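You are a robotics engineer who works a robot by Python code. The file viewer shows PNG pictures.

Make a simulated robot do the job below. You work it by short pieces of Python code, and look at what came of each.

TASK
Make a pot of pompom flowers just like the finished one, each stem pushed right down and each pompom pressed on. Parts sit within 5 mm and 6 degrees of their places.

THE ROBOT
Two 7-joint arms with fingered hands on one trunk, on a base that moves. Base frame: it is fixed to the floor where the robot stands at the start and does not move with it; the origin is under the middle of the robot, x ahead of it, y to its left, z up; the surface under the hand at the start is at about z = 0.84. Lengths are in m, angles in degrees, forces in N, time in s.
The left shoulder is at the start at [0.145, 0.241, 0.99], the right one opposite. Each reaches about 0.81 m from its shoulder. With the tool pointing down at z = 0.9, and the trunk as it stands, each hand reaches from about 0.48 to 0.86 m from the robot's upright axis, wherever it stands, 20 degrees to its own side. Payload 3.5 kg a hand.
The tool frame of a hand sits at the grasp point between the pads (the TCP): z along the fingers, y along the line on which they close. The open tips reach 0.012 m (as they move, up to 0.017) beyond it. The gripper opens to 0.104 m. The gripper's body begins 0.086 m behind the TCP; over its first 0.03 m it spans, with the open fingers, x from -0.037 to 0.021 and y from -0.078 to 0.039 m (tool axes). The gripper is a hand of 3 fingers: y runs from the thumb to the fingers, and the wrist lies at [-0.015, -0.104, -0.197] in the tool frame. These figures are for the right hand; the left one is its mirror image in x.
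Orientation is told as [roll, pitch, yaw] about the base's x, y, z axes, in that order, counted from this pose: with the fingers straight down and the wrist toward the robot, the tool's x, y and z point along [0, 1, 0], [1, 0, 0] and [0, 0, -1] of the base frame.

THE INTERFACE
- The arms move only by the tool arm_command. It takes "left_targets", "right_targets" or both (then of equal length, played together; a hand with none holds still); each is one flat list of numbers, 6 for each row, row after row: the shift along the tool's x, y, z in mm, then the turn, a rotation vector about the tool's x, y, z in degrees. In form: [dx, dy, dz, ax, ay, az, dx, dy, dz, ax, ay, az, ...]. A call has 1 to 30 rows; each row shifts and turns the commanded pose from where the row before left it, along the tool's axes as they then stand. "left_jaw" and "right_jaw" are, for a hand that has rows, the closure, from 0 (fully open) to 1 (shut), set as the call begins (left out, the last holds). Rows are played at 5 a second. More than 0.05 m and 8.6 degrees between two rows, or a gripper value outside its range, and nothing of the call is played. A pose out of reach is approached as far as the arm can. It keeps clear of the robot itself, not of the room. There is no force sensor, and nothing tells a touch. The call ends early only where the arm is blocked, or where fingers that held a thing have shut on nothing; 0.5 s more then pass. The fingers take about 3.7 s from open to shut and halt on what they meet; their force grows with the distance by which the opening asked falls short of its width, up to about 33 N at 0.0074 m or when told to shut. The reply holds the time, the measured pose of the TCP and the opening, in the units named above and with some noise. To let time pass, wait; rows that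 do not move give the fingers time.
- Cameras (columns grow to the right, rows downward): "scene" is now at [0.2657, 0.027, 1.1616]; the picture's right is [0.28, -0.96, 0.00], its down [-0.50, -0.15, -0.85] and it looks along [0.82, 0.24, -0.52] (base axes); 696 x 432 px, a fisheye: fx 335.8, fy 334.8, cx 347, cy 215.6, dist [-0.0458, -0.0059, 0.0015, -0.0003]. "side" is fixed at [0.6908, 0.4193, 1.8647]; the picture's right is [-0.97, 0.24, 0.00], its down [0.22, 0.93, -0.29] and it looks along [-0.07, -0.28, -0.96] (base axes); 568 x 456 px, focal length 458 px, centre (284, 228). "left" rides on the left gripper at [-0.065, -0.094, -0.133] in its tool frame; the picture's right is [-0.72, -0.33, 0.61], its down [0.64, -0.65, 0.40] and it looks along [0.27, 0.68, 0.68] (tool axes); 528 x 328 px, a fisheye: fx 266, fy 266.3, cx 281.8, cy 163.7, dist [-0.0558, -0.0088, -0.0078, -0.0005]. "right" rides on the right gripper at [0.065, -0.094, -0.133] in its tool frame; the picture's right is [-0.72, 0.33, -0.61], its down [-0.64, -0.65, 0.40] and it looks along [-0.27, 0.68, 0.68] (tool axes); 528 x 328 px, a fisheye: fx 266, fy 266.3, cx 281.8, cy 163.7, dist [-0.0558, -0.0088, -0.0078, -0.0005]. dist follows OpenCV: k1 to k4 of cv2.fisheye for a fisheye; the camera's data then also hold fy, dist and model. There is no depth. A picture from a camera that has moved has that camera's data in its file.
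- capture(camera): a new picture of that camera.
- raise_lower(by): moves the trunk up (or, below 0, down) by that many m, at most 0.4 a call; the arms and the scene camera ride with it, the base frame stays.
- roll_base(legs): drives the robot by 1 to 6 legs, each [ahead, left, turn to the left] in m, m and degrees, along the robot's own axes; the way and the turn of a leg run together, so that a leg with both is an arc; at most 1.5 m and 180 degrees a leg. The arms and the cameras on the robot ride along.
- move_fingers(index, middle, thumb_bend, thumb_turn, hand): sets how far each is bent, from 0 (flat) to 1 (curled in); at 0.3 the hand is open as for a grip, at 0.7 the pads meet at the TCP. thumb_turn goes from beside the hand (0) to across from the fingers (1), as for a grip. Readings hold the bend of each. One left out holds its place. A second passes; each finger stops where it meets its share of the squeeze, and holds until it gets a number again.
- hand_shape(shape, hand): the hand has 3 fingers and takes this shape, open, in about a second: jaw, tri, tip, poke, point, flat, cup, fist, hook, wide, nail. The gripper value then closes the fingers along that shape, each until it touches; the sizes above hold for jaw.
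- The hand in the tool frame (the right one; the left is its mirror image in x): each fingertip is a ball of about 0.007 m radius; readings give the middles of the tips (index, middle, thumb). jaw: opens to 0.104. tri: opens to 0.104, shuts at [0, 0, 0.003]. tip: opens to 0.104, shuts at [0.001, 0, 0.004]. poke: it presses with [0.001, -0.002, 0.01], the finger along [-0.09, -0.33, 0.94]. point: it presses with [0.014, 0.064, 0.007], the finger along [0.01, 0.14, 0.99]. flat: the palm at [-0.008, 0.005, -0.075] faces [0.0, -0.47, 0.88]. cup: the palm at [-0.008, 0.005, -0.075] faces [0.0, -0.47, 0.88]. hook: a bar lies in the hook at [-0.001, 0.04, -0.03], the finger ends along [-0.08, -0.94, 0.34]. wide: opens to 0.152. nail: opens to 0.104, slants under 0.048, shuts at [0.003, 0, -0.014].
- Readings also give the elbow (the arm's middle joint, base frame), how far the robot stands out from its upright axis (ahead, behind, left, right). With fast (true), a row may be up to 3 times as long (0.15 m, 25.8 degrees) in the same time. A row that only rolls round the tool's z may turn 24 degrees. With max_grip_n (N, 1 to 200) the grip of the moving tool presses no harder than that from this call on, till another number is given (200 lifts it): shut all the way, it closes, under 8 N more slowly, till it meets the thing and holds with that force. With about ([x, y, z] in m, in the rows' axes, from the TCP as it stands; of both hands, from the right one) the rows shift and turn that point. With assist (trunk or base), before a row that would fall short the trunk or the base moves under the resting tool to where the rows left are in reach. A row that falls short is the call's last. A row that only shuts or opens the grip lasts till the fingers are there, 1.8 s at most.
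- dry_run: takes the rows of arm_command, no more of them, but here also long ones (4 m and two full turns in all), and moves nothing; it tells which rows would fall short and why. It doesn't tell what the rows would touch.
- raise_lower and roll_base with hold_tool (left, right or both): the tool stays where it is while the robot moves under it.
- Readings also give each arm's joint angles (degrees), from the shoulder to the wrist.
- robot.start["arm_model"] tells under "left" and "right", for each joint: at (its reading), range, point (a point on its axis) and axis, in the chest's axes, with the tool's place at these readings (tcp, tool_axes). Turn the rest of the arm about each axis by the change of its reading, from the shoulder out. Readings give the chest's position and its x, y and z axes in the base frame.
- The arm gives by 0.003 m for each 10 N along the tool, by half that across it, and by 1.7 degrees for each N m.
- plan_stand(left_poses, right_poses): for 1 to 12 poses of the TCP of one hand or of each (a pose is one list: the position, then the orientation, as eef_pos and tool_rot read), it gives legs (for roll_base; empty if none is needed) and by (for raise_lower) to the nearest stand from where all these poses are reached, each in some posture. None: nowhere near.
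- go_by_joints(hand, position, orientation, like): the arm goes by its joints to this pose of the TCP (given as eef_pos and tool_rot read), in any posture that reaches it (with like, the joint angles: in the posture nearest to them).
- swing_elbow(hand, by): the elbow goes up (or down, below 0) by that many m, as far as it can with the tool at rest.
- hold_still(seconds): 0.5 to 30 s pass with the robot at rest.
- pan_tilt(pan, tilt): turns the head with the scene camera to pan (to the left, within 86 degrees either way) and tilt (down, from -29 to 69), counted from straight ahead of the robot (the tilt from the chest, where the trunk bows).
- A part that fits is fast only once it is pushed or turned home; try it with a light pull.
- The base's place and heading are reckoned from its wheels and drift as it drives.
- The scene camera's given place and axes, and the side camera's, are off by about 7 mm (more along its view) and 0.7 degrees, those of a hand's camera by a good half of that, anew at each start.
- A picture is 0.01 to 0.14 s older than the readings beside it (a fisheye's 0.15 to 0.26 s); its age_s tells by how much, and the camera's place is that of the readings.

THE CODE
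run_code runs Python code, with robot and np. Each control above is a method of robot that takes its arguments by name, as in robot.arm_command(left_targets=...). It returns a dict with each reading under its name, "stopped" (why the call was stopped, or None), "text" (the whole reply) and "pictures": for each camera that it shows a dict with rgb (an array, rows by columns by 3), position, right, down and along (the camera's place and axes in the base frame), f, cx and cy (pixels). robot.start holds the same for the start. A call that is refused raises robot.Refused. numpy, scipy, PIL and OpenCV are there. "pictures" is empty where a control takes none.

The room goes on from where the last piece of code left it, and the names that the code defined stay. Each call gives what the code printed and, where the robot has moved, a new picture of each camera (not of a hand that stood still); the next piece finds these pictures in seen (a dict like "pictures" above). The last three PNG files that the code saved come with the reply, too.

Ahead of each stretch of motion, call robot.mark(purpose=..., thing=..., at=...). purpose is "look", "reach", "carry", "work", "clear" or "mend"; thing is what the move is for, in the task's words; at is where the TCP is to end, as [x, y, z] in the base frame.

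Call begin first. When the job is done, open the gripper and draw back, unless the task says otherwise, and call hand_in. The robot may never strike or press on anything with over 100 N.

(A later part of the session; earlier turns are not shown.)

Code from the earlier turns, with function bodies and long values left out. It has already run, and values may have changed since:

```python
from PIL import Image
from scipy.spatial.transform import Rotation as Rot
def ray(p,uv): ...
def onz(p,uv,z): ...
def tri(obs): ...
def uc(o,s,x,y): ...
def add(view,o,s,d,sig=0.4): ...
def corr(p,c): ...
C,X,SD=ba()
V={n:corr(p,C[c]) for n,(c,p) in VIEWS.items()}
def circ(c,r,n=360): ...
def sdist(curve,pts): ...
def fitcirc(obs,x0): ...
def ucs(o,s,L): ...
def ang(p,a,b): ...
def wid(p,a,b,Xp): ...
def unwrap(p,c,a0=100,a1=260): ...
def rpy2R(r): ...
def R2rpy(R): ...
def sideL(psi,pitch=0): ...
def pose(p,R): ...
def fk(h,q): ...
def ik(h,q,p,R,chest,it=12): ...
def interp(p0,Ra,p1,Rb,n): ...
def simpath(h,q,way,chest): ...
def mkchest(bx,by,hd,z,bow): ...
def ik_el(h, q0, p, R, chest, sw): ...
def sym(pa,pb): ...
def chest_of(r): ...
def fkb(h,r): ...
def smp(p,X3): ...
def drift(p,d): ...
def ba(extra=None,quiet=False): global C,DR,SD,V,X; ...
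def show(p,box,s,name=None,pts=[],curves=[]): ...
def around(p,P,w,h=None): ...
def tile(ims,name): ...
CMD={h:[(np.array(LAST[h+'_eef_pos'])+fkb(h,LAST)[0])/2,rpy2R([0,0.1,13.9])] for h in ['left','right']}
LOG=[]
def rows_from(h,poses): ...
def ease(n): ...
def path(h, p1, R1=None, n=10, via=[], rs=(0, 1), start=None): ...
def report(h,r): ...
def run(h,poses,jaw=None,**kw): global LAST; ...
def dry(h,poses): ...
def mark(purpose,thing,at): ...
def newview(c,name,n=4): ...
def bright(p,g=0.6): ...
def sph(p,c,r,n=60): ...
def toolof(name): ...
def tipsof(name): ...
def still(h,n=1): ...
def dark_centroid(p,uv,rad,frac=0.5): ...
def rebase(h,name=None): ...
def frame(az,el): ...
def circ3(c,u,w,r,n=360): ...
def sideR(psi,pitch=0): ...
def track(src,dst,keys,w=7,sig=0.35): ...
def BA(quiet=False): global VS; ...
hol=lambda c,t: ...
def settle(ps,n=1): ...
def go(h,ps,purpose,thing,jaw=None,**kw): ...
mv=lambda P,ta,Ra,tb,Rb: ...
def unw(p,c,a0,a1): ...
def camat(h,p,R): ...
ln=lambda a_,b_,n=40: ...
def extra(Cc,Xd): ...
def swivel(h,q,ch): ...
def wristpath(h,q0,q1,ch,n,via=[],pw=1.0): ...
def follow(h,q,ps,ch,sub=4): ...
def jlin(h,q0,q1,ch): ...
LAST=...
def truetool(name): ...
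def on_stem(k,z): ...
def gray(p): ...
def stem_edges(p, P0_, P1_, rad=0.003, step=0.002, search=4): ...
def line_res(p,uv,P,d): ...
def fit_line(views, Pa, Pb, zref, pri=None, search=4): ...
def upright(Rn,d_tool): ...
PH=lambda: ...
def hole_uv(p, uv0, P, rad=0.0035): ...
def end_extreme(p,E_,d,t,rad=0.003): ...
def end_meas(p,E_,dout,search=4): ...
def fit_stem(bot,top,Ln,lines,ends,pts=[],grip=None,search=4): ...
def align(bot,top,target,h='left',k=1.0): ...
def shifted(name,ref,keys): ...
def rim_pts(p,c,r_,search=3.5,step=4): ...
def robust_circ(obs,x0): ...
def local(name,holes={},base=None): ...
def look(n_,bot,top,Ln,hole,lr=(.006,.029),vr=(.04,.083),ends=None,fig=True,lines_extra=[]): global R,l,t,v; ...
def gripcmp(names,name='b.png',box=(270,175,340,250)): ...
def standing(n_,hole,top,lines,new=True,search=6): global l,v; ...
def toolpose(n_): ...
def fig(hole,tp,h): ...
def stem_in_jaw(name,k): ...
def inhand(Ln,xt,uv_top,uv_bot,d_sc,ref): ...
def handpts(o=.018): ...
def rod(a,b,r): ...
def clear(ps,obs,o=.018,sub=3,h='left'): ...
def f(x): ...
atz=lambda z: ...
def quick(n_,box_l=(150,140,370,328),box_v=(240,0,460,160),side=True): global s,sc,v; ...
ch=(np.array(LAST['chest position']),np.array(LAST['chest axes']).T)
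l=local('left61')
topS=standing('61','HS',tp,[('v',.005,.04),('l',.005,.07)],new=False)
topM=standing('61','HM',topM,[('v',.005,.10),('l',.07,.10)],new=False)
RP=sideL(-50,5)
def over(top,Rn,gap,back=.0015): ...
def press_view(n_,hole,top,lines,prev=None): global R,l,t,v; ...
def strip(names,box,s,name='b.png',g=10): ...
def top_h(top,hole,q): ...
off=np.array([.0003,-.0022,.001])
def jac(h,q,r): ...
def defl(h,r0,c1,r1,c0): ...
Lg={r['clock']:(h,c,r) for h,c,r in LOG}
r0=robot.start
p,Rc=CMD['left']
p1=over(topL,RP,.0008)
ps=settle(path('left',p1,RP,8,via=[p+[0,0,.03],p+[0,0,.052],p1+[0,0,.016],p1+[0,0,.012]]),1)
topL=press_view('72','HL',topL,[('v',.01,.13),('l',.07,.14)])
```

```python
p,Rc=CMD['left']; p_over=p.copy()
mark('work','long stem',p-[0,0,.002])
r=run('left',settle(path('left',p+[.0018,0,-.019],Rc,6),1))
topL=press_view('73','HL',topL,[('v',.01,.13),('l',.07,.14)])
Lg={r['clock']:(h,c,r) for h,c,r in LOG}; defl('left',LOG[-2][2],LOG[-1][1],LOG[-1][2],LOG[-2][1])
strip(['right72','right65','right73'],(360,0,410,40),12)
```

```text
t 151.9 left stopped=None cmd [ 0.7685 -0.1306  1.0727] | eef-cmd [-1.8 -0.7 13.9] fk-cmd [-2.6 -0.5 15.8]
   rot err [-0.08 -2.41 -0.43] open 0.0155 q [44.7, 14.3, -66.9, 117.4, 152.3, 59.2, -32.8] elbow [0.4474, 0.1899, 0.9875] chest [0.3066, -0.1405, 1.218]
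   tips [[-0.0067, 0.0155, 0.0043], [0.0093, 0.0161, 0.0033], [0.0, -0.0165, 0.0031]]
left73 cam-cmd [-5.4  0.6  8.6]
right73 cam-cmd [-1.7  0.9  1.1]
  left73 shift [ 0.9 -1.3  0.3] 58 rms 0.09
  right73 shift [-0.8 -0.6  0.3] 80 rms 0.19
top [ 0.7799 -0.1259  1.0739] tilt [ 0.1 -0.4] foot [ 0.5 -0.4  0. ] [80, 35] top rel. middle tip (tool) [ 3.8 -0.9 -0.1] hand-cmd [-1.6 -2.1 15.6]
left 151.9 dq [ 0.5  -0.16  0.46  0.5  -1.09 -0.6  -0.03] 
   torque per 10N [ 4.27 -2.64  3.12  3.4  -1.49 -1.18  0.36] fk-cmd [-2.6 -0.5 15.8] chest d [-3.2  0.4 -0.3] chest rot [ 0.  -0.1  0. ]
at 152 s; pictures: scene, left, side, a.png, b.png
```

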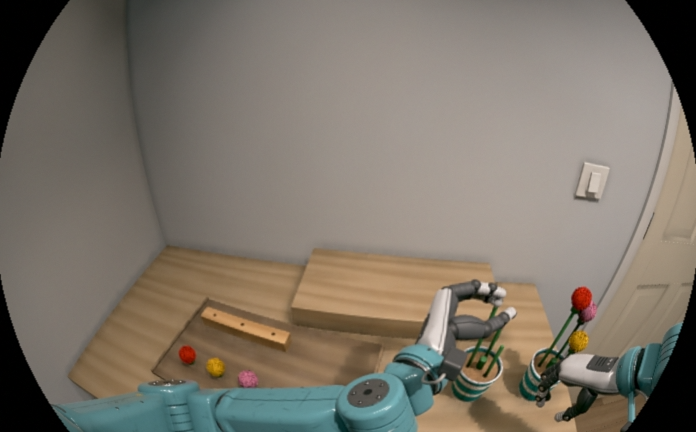

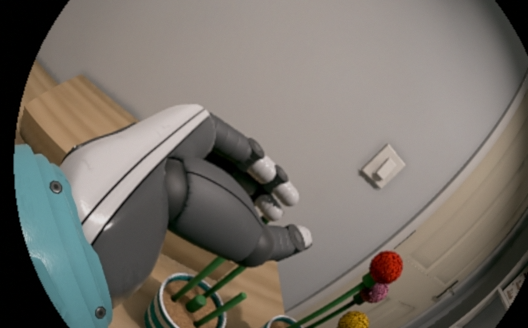

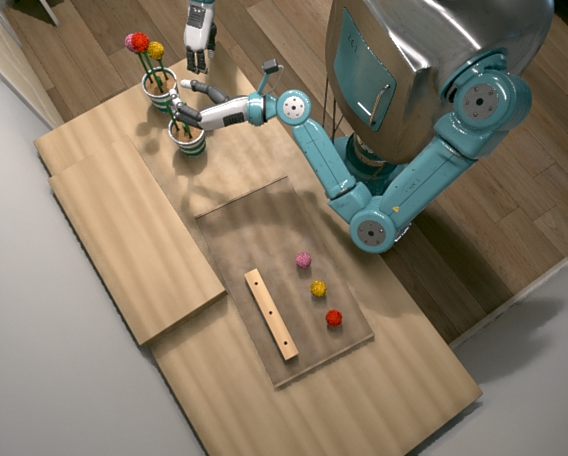

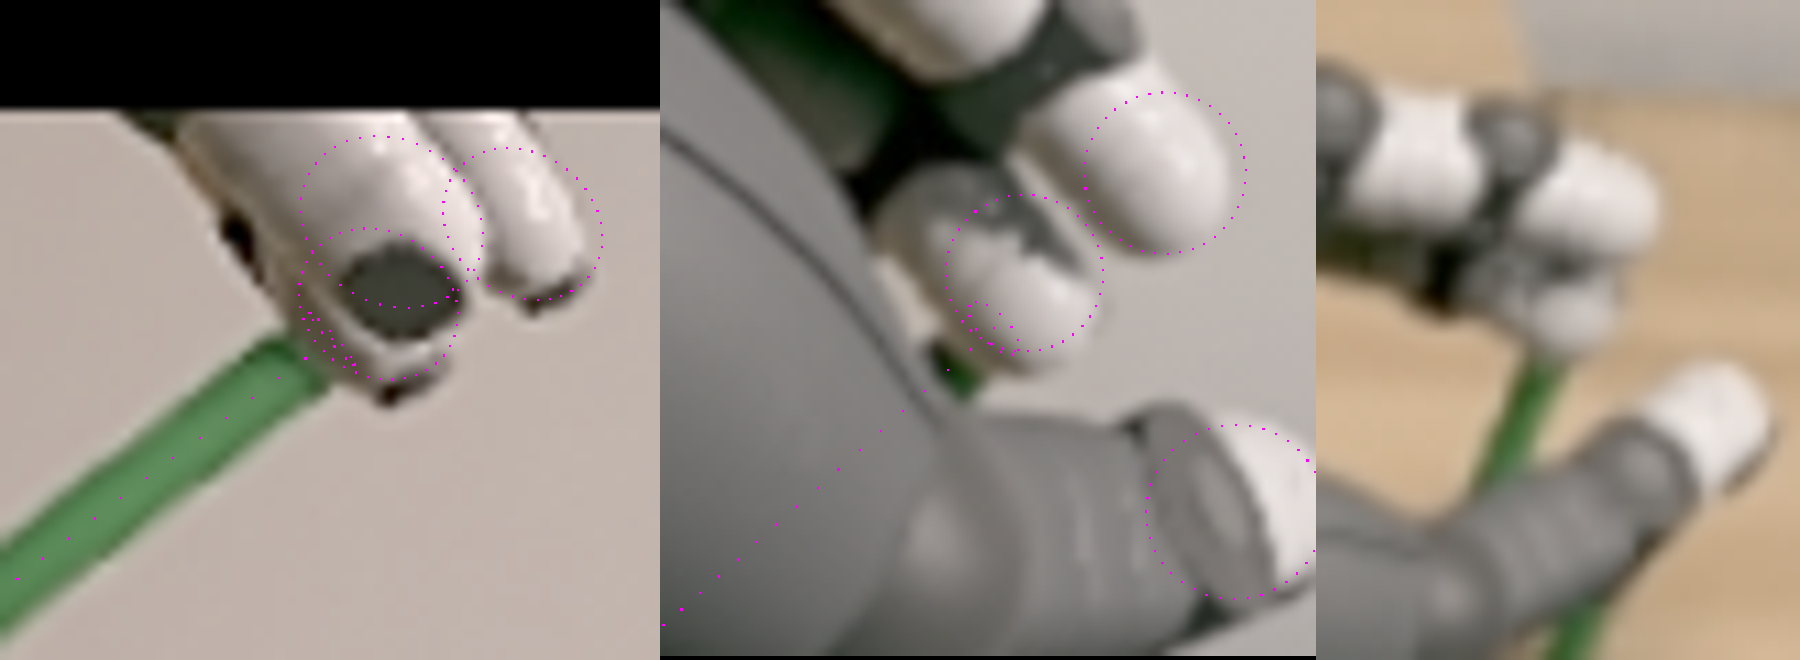

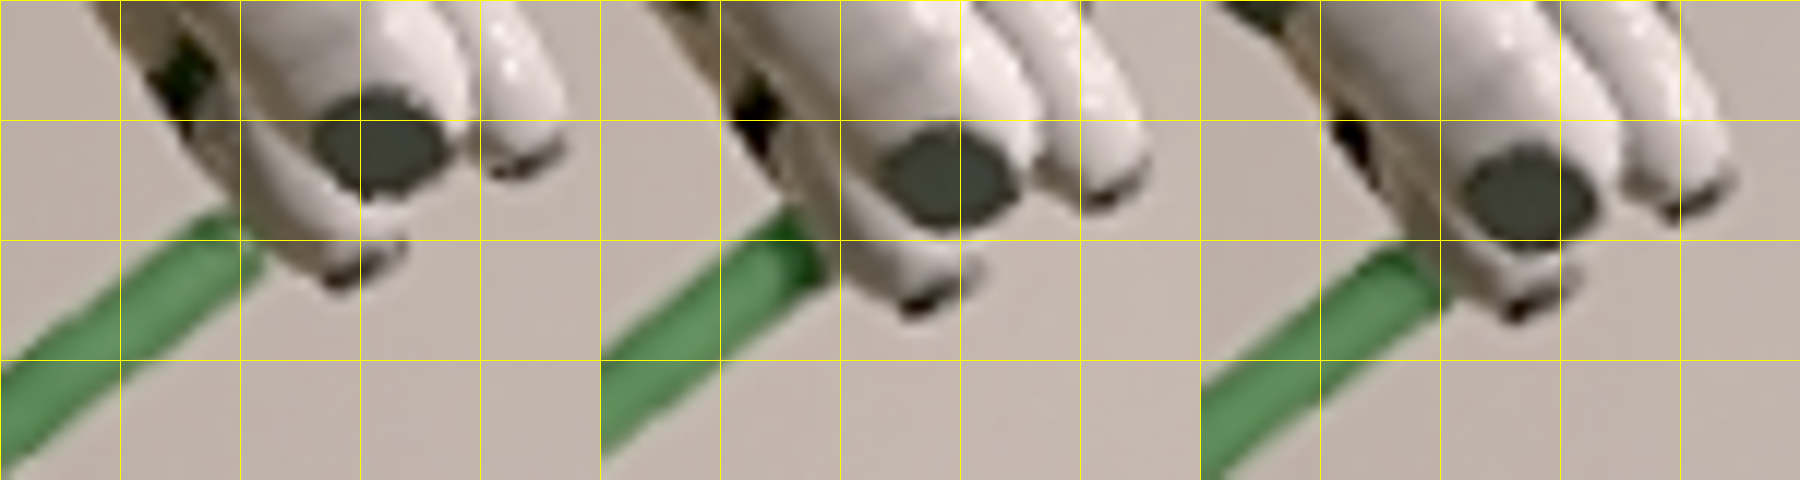

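```python
p,Rc=CMD['left']; p1=np.r_[.7798,-.1250,1.060]-Rc@[0,-.0005,.0027]-off
pa=p_over+[0,0,.004]
ps=path('left',pa,Rc,4); ps+=settle(path('left',p1,Rc,6,via=[np.r_[p1[:2],pa[2]+.004],np.r_[p1[:2],pa[2]-.004]],start=ps[-1]),1)
r=go('left',ps,'reach','long stem')
topL=standing('74','HL',topL,[('v',.04,.13),('l',.08,.14)])
t,R=toolof('left74'); t=t+l['position']-V['left74']['position']; print(((topL-t)@R*1e3).round(1))
quick('74',side=False)
```

```text
t 154.6 left stopped=None cmd [ 0.7782 -0.1204  1.0592] | eef-cmd [-0.4 -0.7 -0.2] fk-cmd [ 0.4 -1.2 -0.5]
   rot err [ 0.   0.  -0.2] open 0.0152 q [43.9, 16.0, -67.1, 114.4, 152.8, 56.2, -30.7] elbow [0.4425, 0.1988, 0.9862] chest [0.3098, -0.1407, 1.2169]
   tips [[-0.0067, 0.0155, 0.0043], [0.0107, 0.0162, 0.0044], [0.0, -0.0165, 0.0031]]
left74 cam-cmd [-0.4 -0.6  1. ]
right74 cam-cmd [ 0.8  1.3 -0.2]
  left74 shift [ 0.2 -0.9 -0.6] 65 rms 0.1
  right74 shift [-1.1 -0.7  1.2] 81 rms 0.09
top [ 0.7793 -0.1257  1.074 ] length over plug 155.8 tilt [ 0.  -0.3] foot [ 0.  -0.5  0. ] [-0.7  1.9] [60, 28]
[-14.4  -0.6   1.9]
left74 cam-cmd [-0.4 -0.6  1. ]
right74 cam-cmd [ 0.8  1.3 -0.2]
  right74 shift [-1.1 -0.7  1.2] 81 rms 0.1
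at 155 s; pictures: scene, left, side, a.png
```

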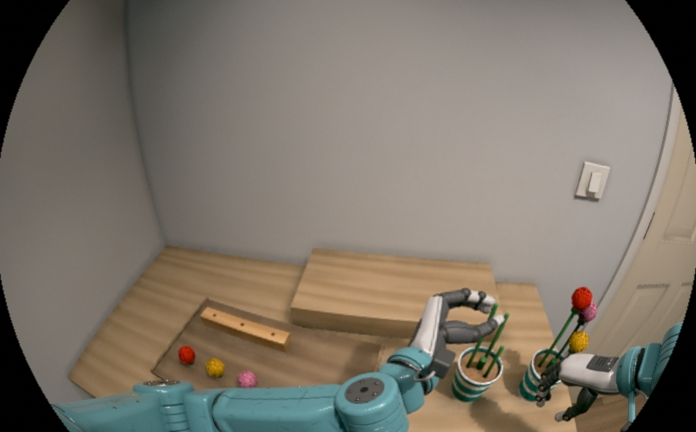

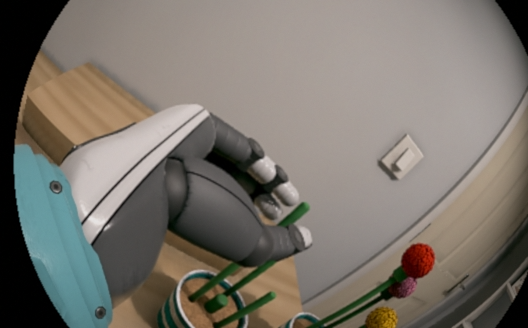

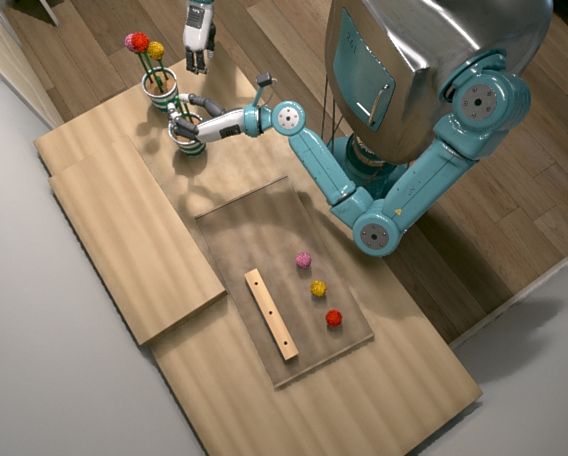

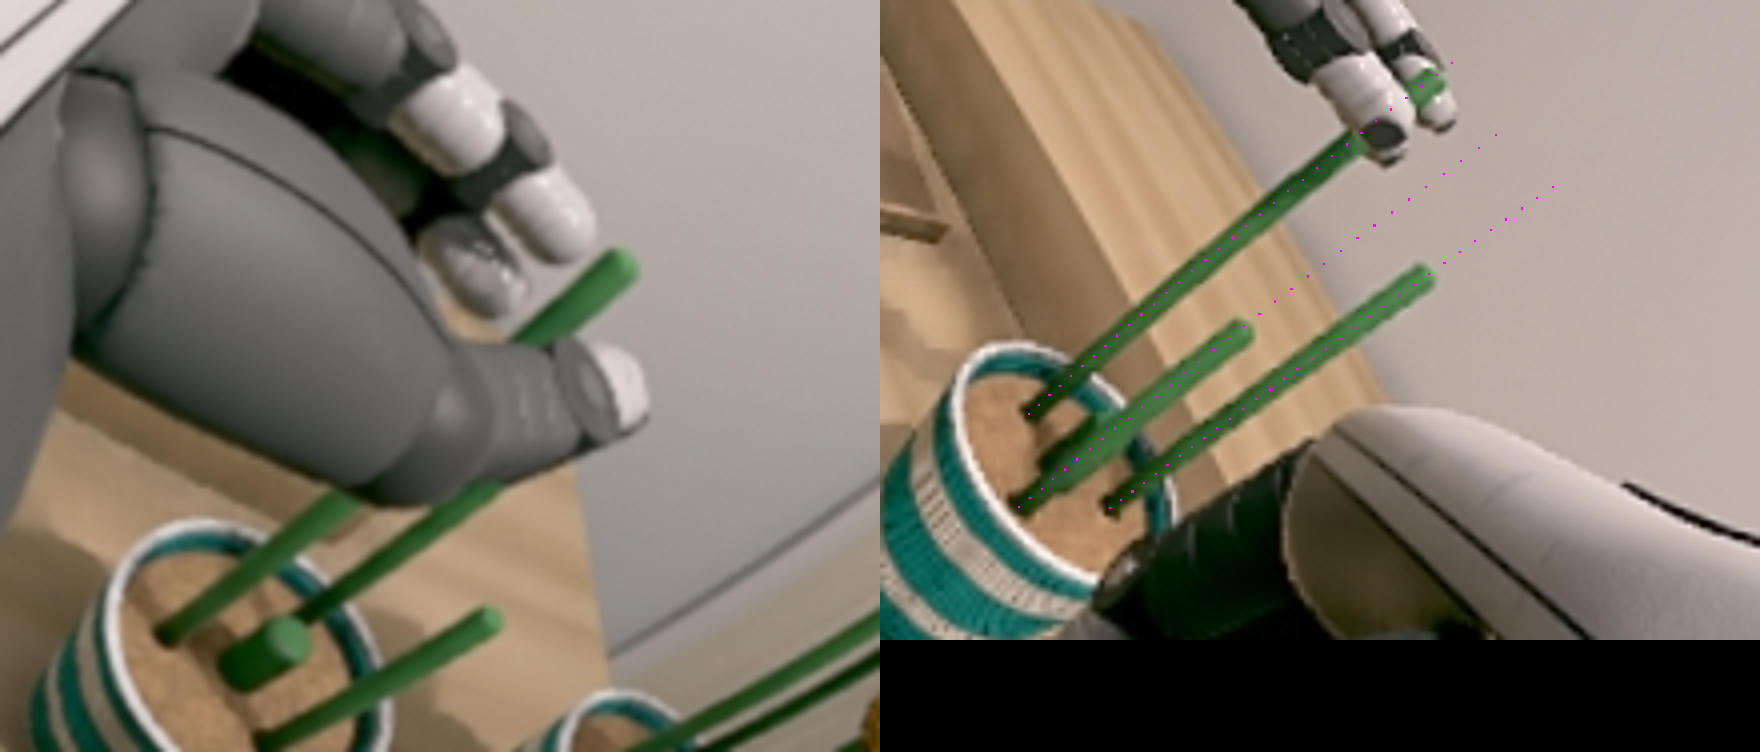

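```python
r=go('left',still('left',2),'work','long stem',jaw=1.0,max_grip_n=4)
newview('left','left75'); newview('right','right75')
p,Rc=CMD['left']
r=go('left',settle(path('left',p+[0,0,.005],Rc,3),1),'work','long stem')
newview('left','left76'); newview('right','right76')
strip(['right74','right75','right76'],(222,75,322,175),6,'a.png'); gripcmp(['left74','left75','left76'],'b.png'); strip(['right74','right75','right76'],(345,0,395,50),12,'c.png')
```

```text
t 155.9 left stopped=None cmd [ 0.7782 -0.1204  1.0592] | eef-cmd [-0.4 -0.7 -0.3] fk-cmd [ 0.6 -0.9 -0.7]
   rot err [ 0.   0.  -0.2] open 0.0003 q [43.9, 16.0, -67.1, 114.4, 152.8, 56.3, -30.7] elbow [0.4425, 0.1988, 0.9862] chest [0.3098, -0.1407, 1.2169]
   tips [[-0.0062, 0.0091, 0.0042], [0.0105, 0.0089, 0.0046], [-0.0001, -0.0093, 0.0043]]
left75 cam-cmd [-0.4 -0.7  1.1]
right75 cam-cmd [ 0.8  1.3 -0.3]
t 156.8 left stopped=None cmd [ 0.7782 -0.1204  1.0642] | eef-cmd [-0.7 -1.1  0.9] fk-cmd [ 0.6 -0.7 -1.1]
   rot err [-0.06  0.08 -0.2 ] open 0.0005 q [44.4, 16.0, -66.9, 114.9, 153.7, 56.8, -31.2] elbow [0.4402, 0.1984, 0.9842] chest [0.3098, -0.1407, 1.2169]
   tips [[-0.0062, 0.0091, 0.0042], [0.0105, 0.0089, 0.0046], [-0.0001, -0.0093, 0.0043]]
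left76 cam-cmd [-1.2 -1.  -0.9]
right76 cam-cmd [ 0.8  1.3 -0.3]
at 157 s; pictures: scene, left, side, a.png, b.png, c.png
```

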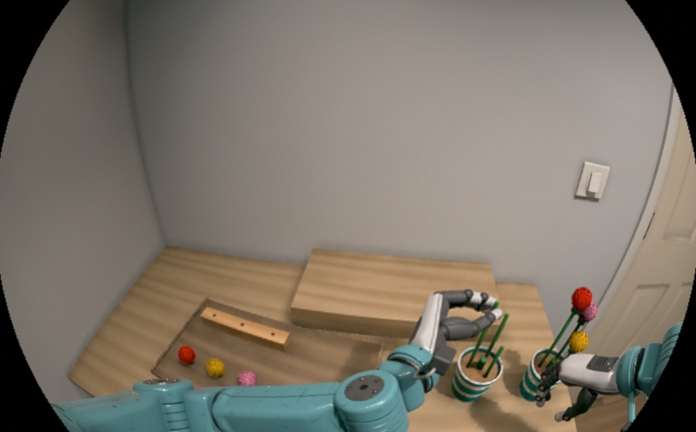

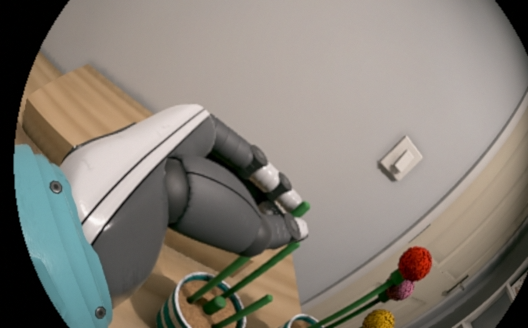

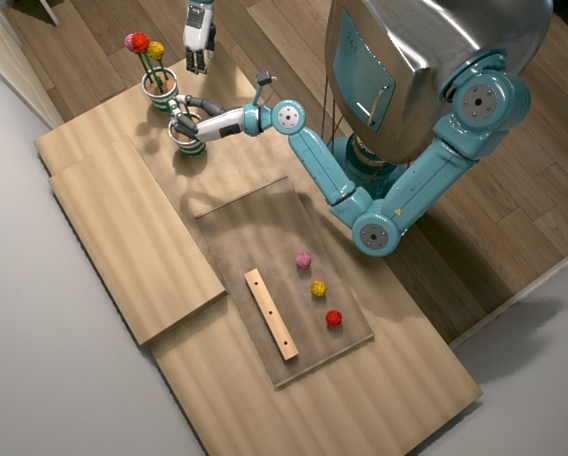

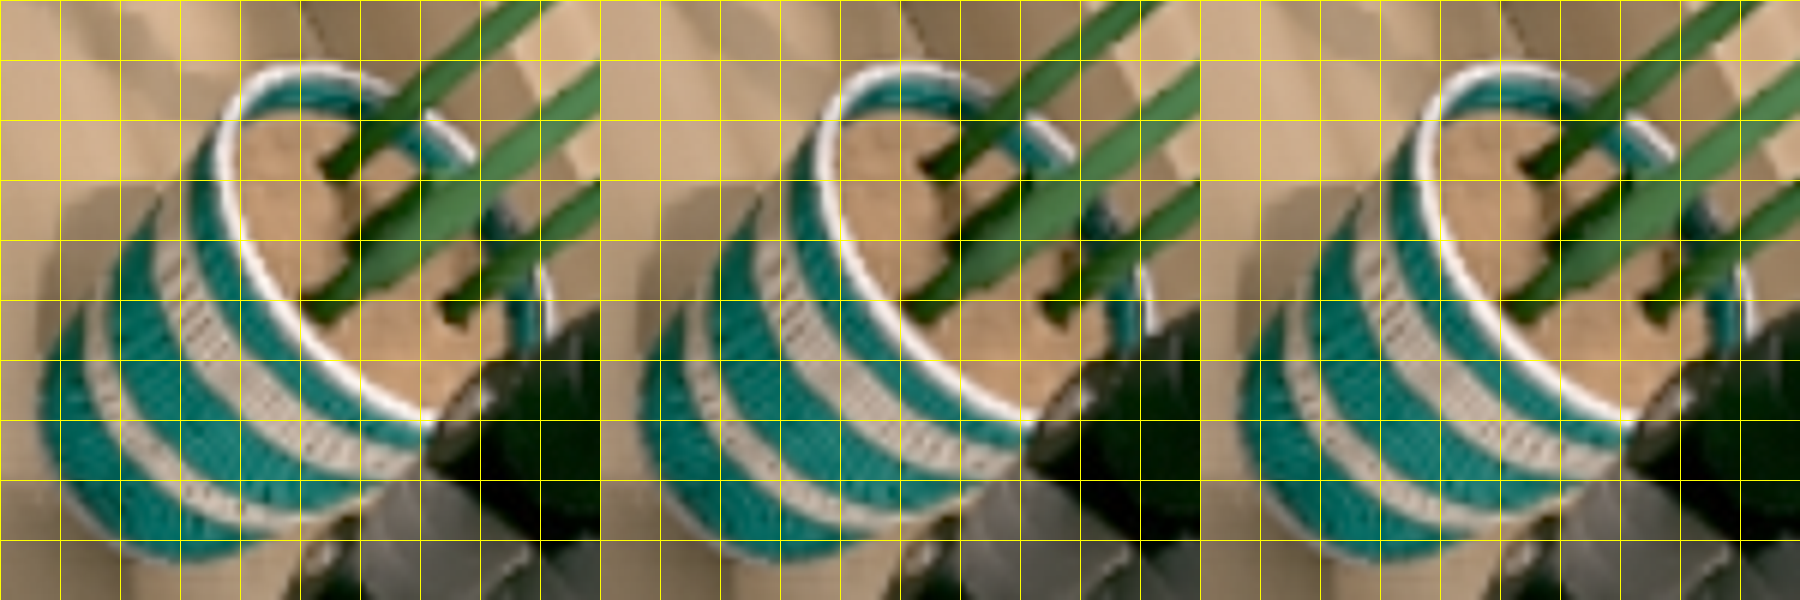

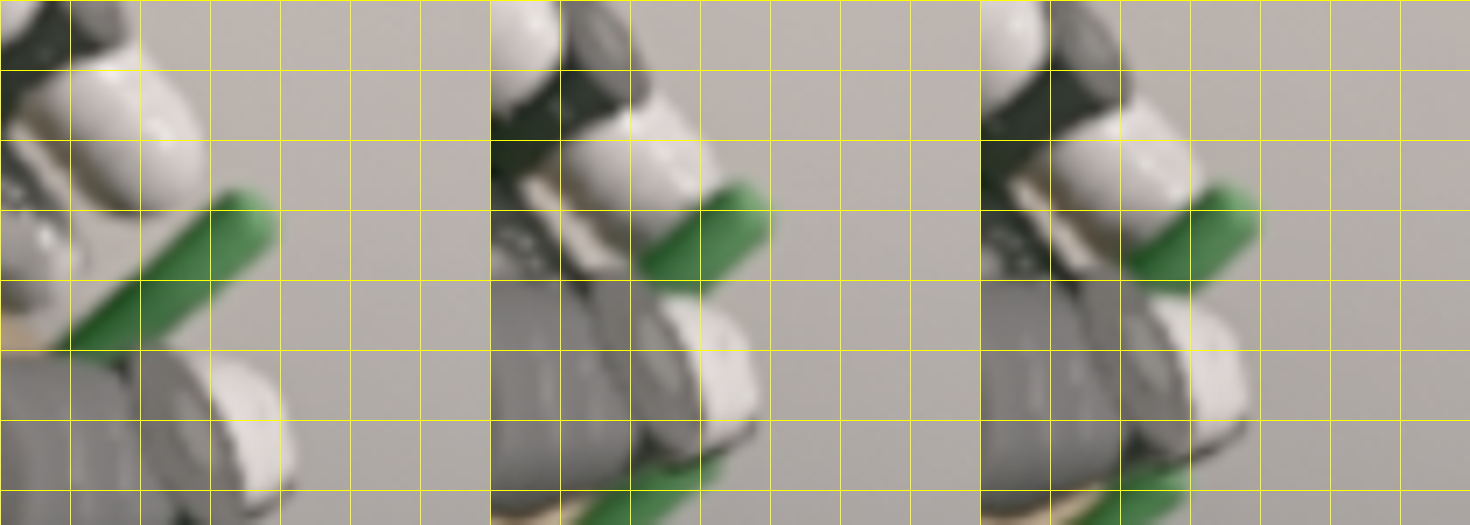

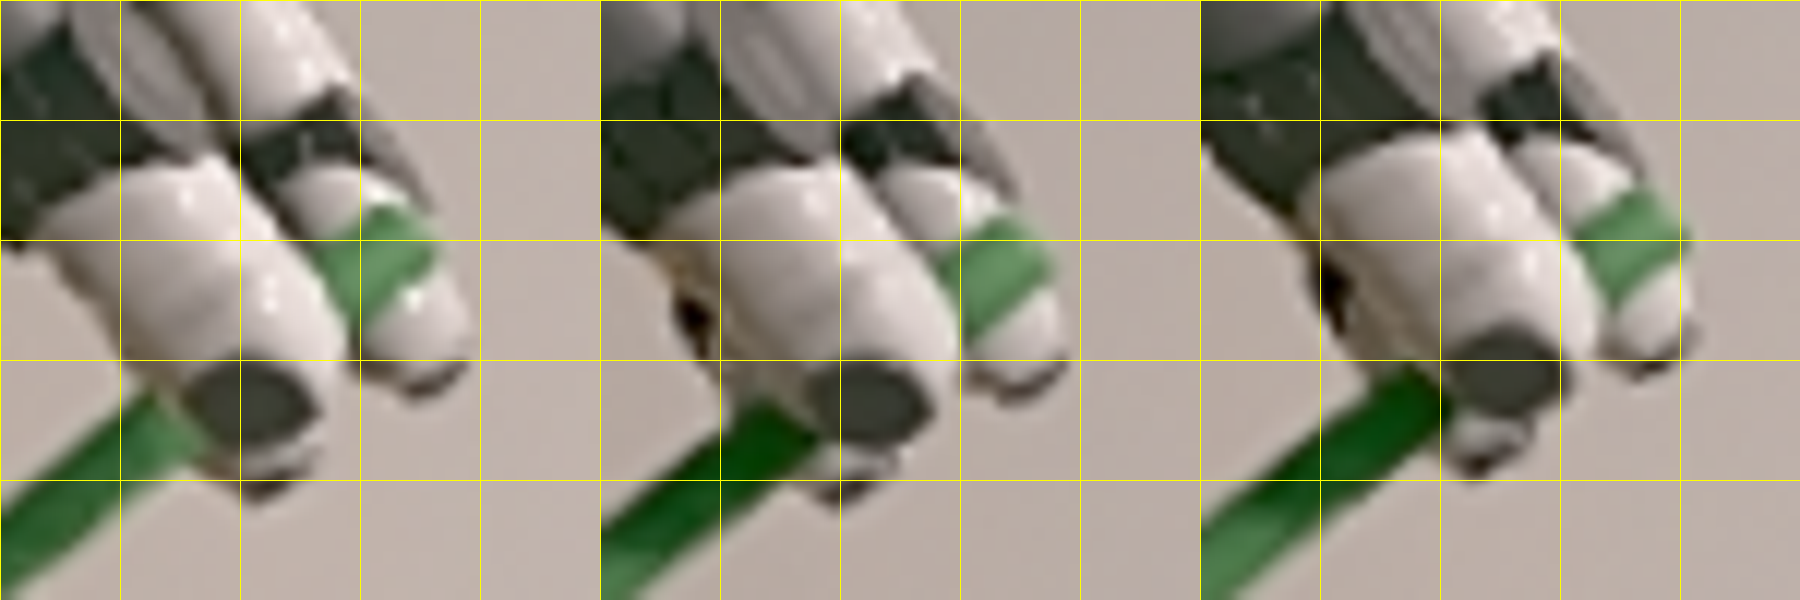

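```python
p,Rc=CMD['left']
r=go('left',settle(path('left',p+[0,0,-.0048],Rc,2),1),'work','long stem')
r=go('left',still('left',1),'clear','long stem',jaw=0.84)
topL=standing('77','HL',topL,[('v',.04,.13),('l',.08,.14)])
topM=standing('77','HM',topM,[('v',.005,.10),('l',.01,.09)],new=False)
p,Rc=CMD['left']; RM_=sideL(-64,5); MT=np.array([.0108,.0152,.0040]); p1=over(topM,RM_,.0008)
ps=settle(path('left',p1,RM_,7,via=[p+Rc[:,2]*.022+[0,0,.006],p1+[0,0,.012]],rs=(.2,.9)),1)
print(np.array([a for a,b in ps]).round(4)); print(clear(ps,rod(X['HL'],topL,.003),o=.015),clear(ps,rod(X['HM'],topM-[0,0,.003],.003),o=.015)); dry('left',ps)
print(follow('left',np.array(LAST['left_joint angles']),ps[1::2],ch).round(0))
```

```text
t 157.6 left stopped=None cmd [ 0.7782 -0.1204  1.0594] | eef-cmd [ 0.  -2.8  1. ] fk-cmd [ 0.1 -1.2 -0.4]
   rot err [ 0.   0.  -0.2] open 0.0005 q [43.9, 16.0, -67.1, 114.5, 152.8, 56.3, -30.8] elbow [0.443, 0.2016, 0.986] chest [0.3098, -0.1407, 1.2169]
   tips [[-0.0062, 0.0091, 0.0042], [0.0105, 0.0089, 0.0046], [-0.0001, -0.0093, 0.0043]]
t 159.0 left stopped=None cmd [ 0.7782 -0.1204  1.0594] | eef-cmd [ 0.  -3.   1.1] fk-cmd [-0.2 -1.2  0.1]
   rot err [ 0.   0.  -0.2] open 0.0164 q [43.9, 16.0, -67.1, 114.6, 152.8, 56.4, -30.8] elbow [0.443, 0.2016, 0.986] chest [0.3098, -0.1407, 1.2169]
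   tips [[-0.0058, 0.0146, 0.0047], [0.0107, 0.0146, 0.0036], [0.0004, -0.0174, 0.0026]]
left77 cam-cmd [-0.2  0.6  0.6]
right77 cam-cmd [ 0.8  1.3 -0.3]
  left77 shift [-0.2 -2.6 -0.1] 63 rms 0.11
  right77 shift [-1.1 -0.6  1.1] 79 rms 0.1
top [ 0.7687 -0.1252  1.0739] length over plug 156.0 tilt [-3.8 -0.2] foot [-0.3 -0.1  0. ] [ 0.8 -3.4] [60, 25]
  left77 shift [-0.2 -2.6 -0.1] 63 rms 0.11
  right77 shift [-1.1 -0.6  1.1] 79 rms 0.1
top [ 0.804  -0.1513  1.0401] length over plug 122.0 tilt [-0.6 -0.8] foot [-0.4  0.5  0. ] [-1.3  3.1] [61, 27]
[[ 0.78   -0.1227  1.06  ]
 [ 0.7831 -0.1275  1.0612]
 [ 0.7863 -0.1343  1.063 ]
 [ 0.7885 -0.1423  1.0645]
 [ 0.7892 -0.1499  1.0644]
 [ 0.7889 -0.1542  1.0608]
 [ 0.7888 -0.1547  1.0579]
 [ 0.7888 -0.1547  1.0579]]
[-3 -1  3  7 12 17 16 16] [28 23 17 11  6  1 -2 -2]
every row is in reach
left fingertips at the last pose, as now bent (base frame): [[0.804, -0.153, 1.064], [0.803, -0.151, 1.047], [0.775, -0.165, 1.058]]
[[ 45.  15. -67. 113. 153.  56. -31.   0.  44.  19.  99.]
 [ 49.  16. -68. 110. 160.  47. -31.   0.  46.  20. 100.]
 [ 51.  17. -69. 108. 164.  40. -32.   0.  46.  21. 101.]
 [ 51.  17. -69. 107. 163.  40. -31.   0.  46.  21. 101.]]
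at 159 s; pictures: scene, left, side
```

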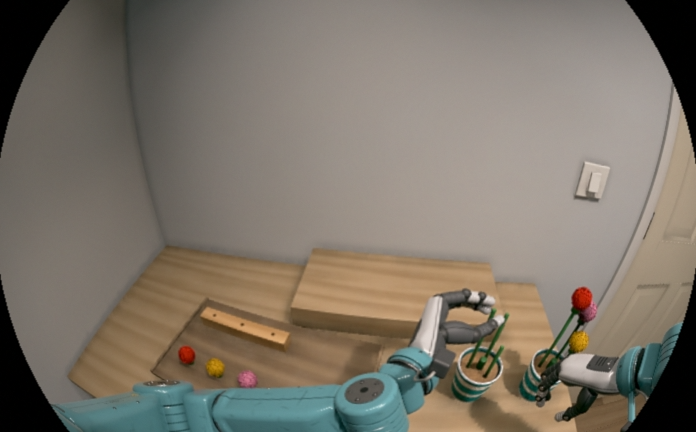

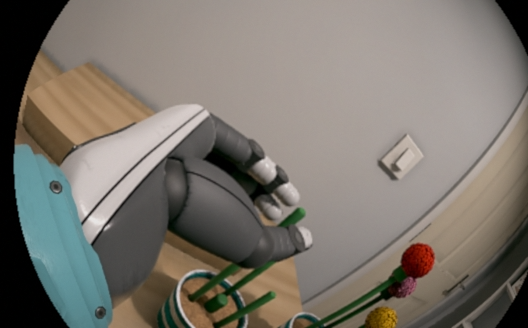

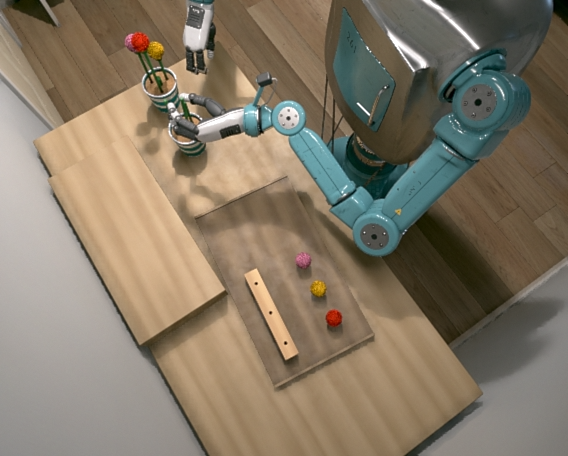

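```python
topM=np.array([.8043,-.1514,1.0388]); RM_=sideL(-52,4); MT=np.array([.0108,.0148,.0040]); p1=over(topM,RM_,.0012)
ps=settle(path('left',p1,RM_,6,via=[p+Rc[:,2]*.02-Rc[:,1]*.006+[0,0,.004],p1+[0,0,.011]],rs=(.2,.9)),1)
print(clear(ps,rod(X['HL'],topL,.003),o=.015),clear(ps,rod(X['HM'],topM-[0,0,.003],.003),o=.015))
r=go('left',ps,'reach','middle stem')
topM=press_view('78','HM',topM,[('v',.01,.10),('l',.055,.095)])
```

```text
[-3  1  7 13 11 10 10] [28 21 13  7  3 -1 -1]
t 160.8 left stopped=None cmd [ 0.7908 -0.1573  1.0569] | eef-cmd [ 0.  -0.7  0.8] fk-cmd [ 0.4 -0.3  0.1]
   rot err [-0.18  0.24 -0.2 ] open 0.0166 q [44.7, 9.9, -68.0, 107.6, 150.9, 53.6, -29.4] elbow [0.455, 0.1692, 0.9798] chest [0.3098, -0.1407, 1.2169]
   tips [[-0.0058, 0.0146, 0.0047], [0.0107, 0.0146, 0.0036], [0.0004, -0.0174, 0.0026]]
left78 cam-cmd [-1.3 -1.1  0.7]
right78 cam-cmd [ 0.8  1.3 -0.3]
  left78 shift [ 2.3 -0.2 -0.2] 63 rms 0.18
  right78 shift [-1.  -0.5  1. ] 68 rms 0.11
top [ 0.8048 -0.151   1.0388] tilt [-0.2 -0.6] foot [-0.4  0.3  0. ] [57, 16] top rel. middle tip (tool) [ 7.4  0.8 -0.9] hand-cmd [ 0.7 -1.7  0.3]
at 161 s; pictures: scene, left, side, a.png
```

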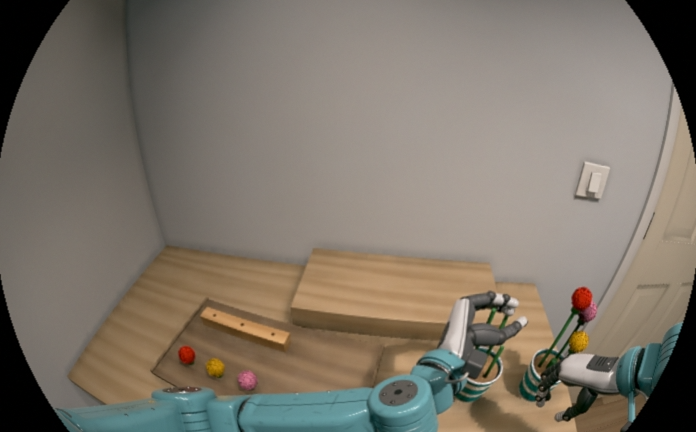

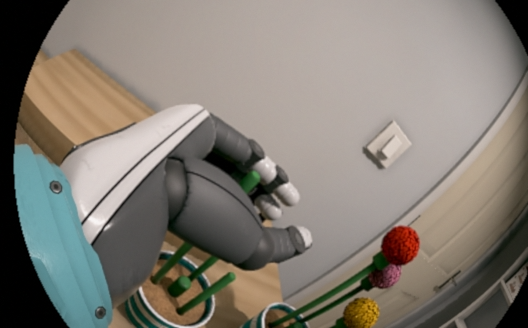

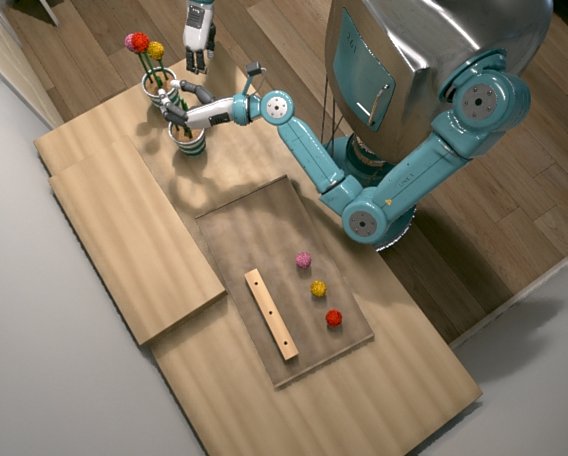

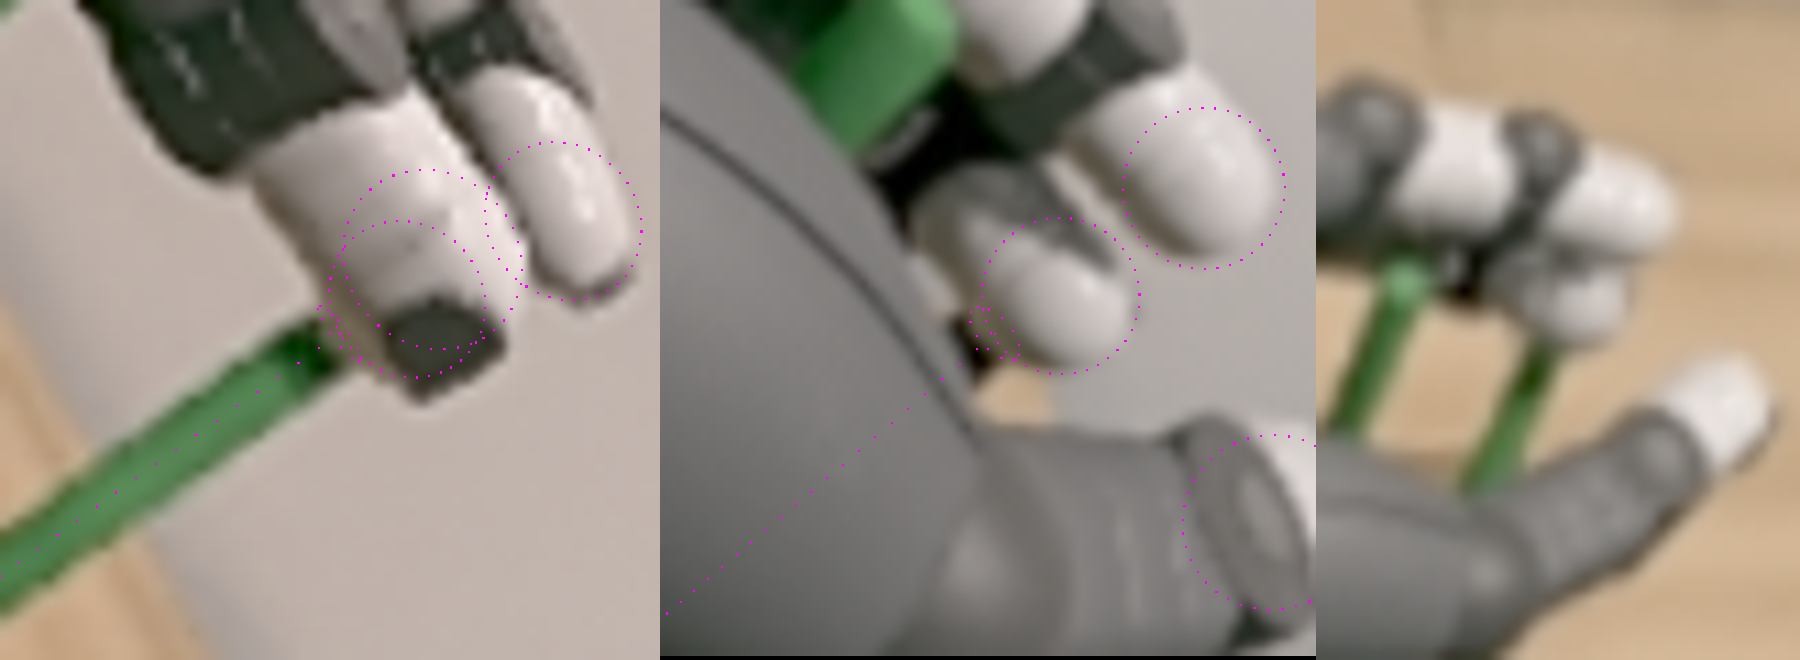

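```python
p,Rc=CMD['left']; p_over=p.copy()
mark('work','middle stem',p-[0,0,.002])
r=run('left',settle(path('left',p+[.0022,.0008,-.017],Rc,6),1))
topM=press_view('79','HM',topM,[('v',.01,.10),('l',.055,.095)])
assert not r['stopped']
p1=np.r_[topM[:2],1.0255]-Rc@[0,-.0005,.0027]-off; pa=p_over+[0,0,.004]
ps=path('left',pa,Rc,4); ps+=settle(path('left',p1,Rc,6,via=[np.r_[p1[:2],pa[2]+.004],np.r_[p1[:2],pa[2]-.004]],start=ps[-1]),1)
print(clear(ps,rod(X['HL'],topL,.003),o=.015),clear(ps,rod(X['HS'],topS,.003),o=.015))
r=go('left',ps,'reach','middle stem')
topM=standing('80','HM',topM,[('v',.04,.10),('l',.075,.10)])
t,R=toolof('left80'); t=t+l['position']-V['left80']['position']; print(((topM-t)@R*1e3).round(1))
tile([Image.fromarray(V['left80']['rgb']).resize((924,574)),Image.fromarray(V['right80']['rgb']).resize((924,574))],'b.png')
```

```text
t 162.7 left stopped=None cmd [ 0.793  -0.1565  1.0399] | eef-cmd [-3.2 -1.6 13.9] fk-cmd [-1.2 -0.6 11.9]
   rot err [-0.07 -1.7  -0.41] open 0.0173 q [43.7, 10.0, -68.1, 105.9, 147.5, 50.8, -27.6] elbow [0.4488, 0.1668, 0.9818] chest [0.3084, -0.14, 1.2169]
   tips [[-0.0058, 0.0146, 0.0047], [0.0102, 0.0159, 0.0033], [0.0004, -0.0174, 0.0026]]
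left79 cam-cmd [-4.5  0.   9.1]
right79 cam-cmd [-1.9  2.1  1. ]
  left79 shift [ 0.9 -1.7 -1. ] 61 rms 0.2
  right79 shift [ 0.2 -1.1  0.5] 69 rms 0.18
top [ 0.8053 -0.1505  1.0388] tilt [-0.1 -0.4] foot [-0.1  0.5  0. ] [57, 16] top rel. middle tip (tool) [ 3.2  1.7 -1.9] hand-cmd [-1.9 -3.1 12.6]
[10 10 10 10 10 11  8  8  9  9  9] [26 31 37 43 46 44 34 23 15 10 10]
t 165.1 left stopped=None cmd [ 0.8037 -0.1459  1.0247] | eef-cmd [-1.7 -0.7  1. ] fk-cmd [-1.2 -0.9  0.8]
   rot err [-0.06  0.08 -0.2 ] open 0.0173 q [42.4, 11.0, -67.3, 102.3, 146.9, 46.9, -25.7] elbow [0.4436, 0.1728, 0.9768] chest [0.3089, -0.1405, 1.2176]
   tips [[-0.0058, 0.0146, 0.0047], [0.01, 0.0145, 0.005], [0.0004, -0.0174, 0.0026]]
left80 cam-cmd [-0.8  0.5  1.2]
right80 cam-cmd [0.7 1.7 0.2]
  left80 shift [ 0.7 -2.  -0.1] 66 rms 0.33
  right80 shift [-1. -1.  1.] 72 rms 0.14
top [ 0.8033 -0.1519  1.0389] length over plug 120.8 tilt [-1. -1.] foot [-0.3  0.4  0. ] [ 0.1 -0.2] [37, 8]
[-13.6  -2.2   2.1]
at 165 s; pictures: scene, left, side, a.png, b.png
```

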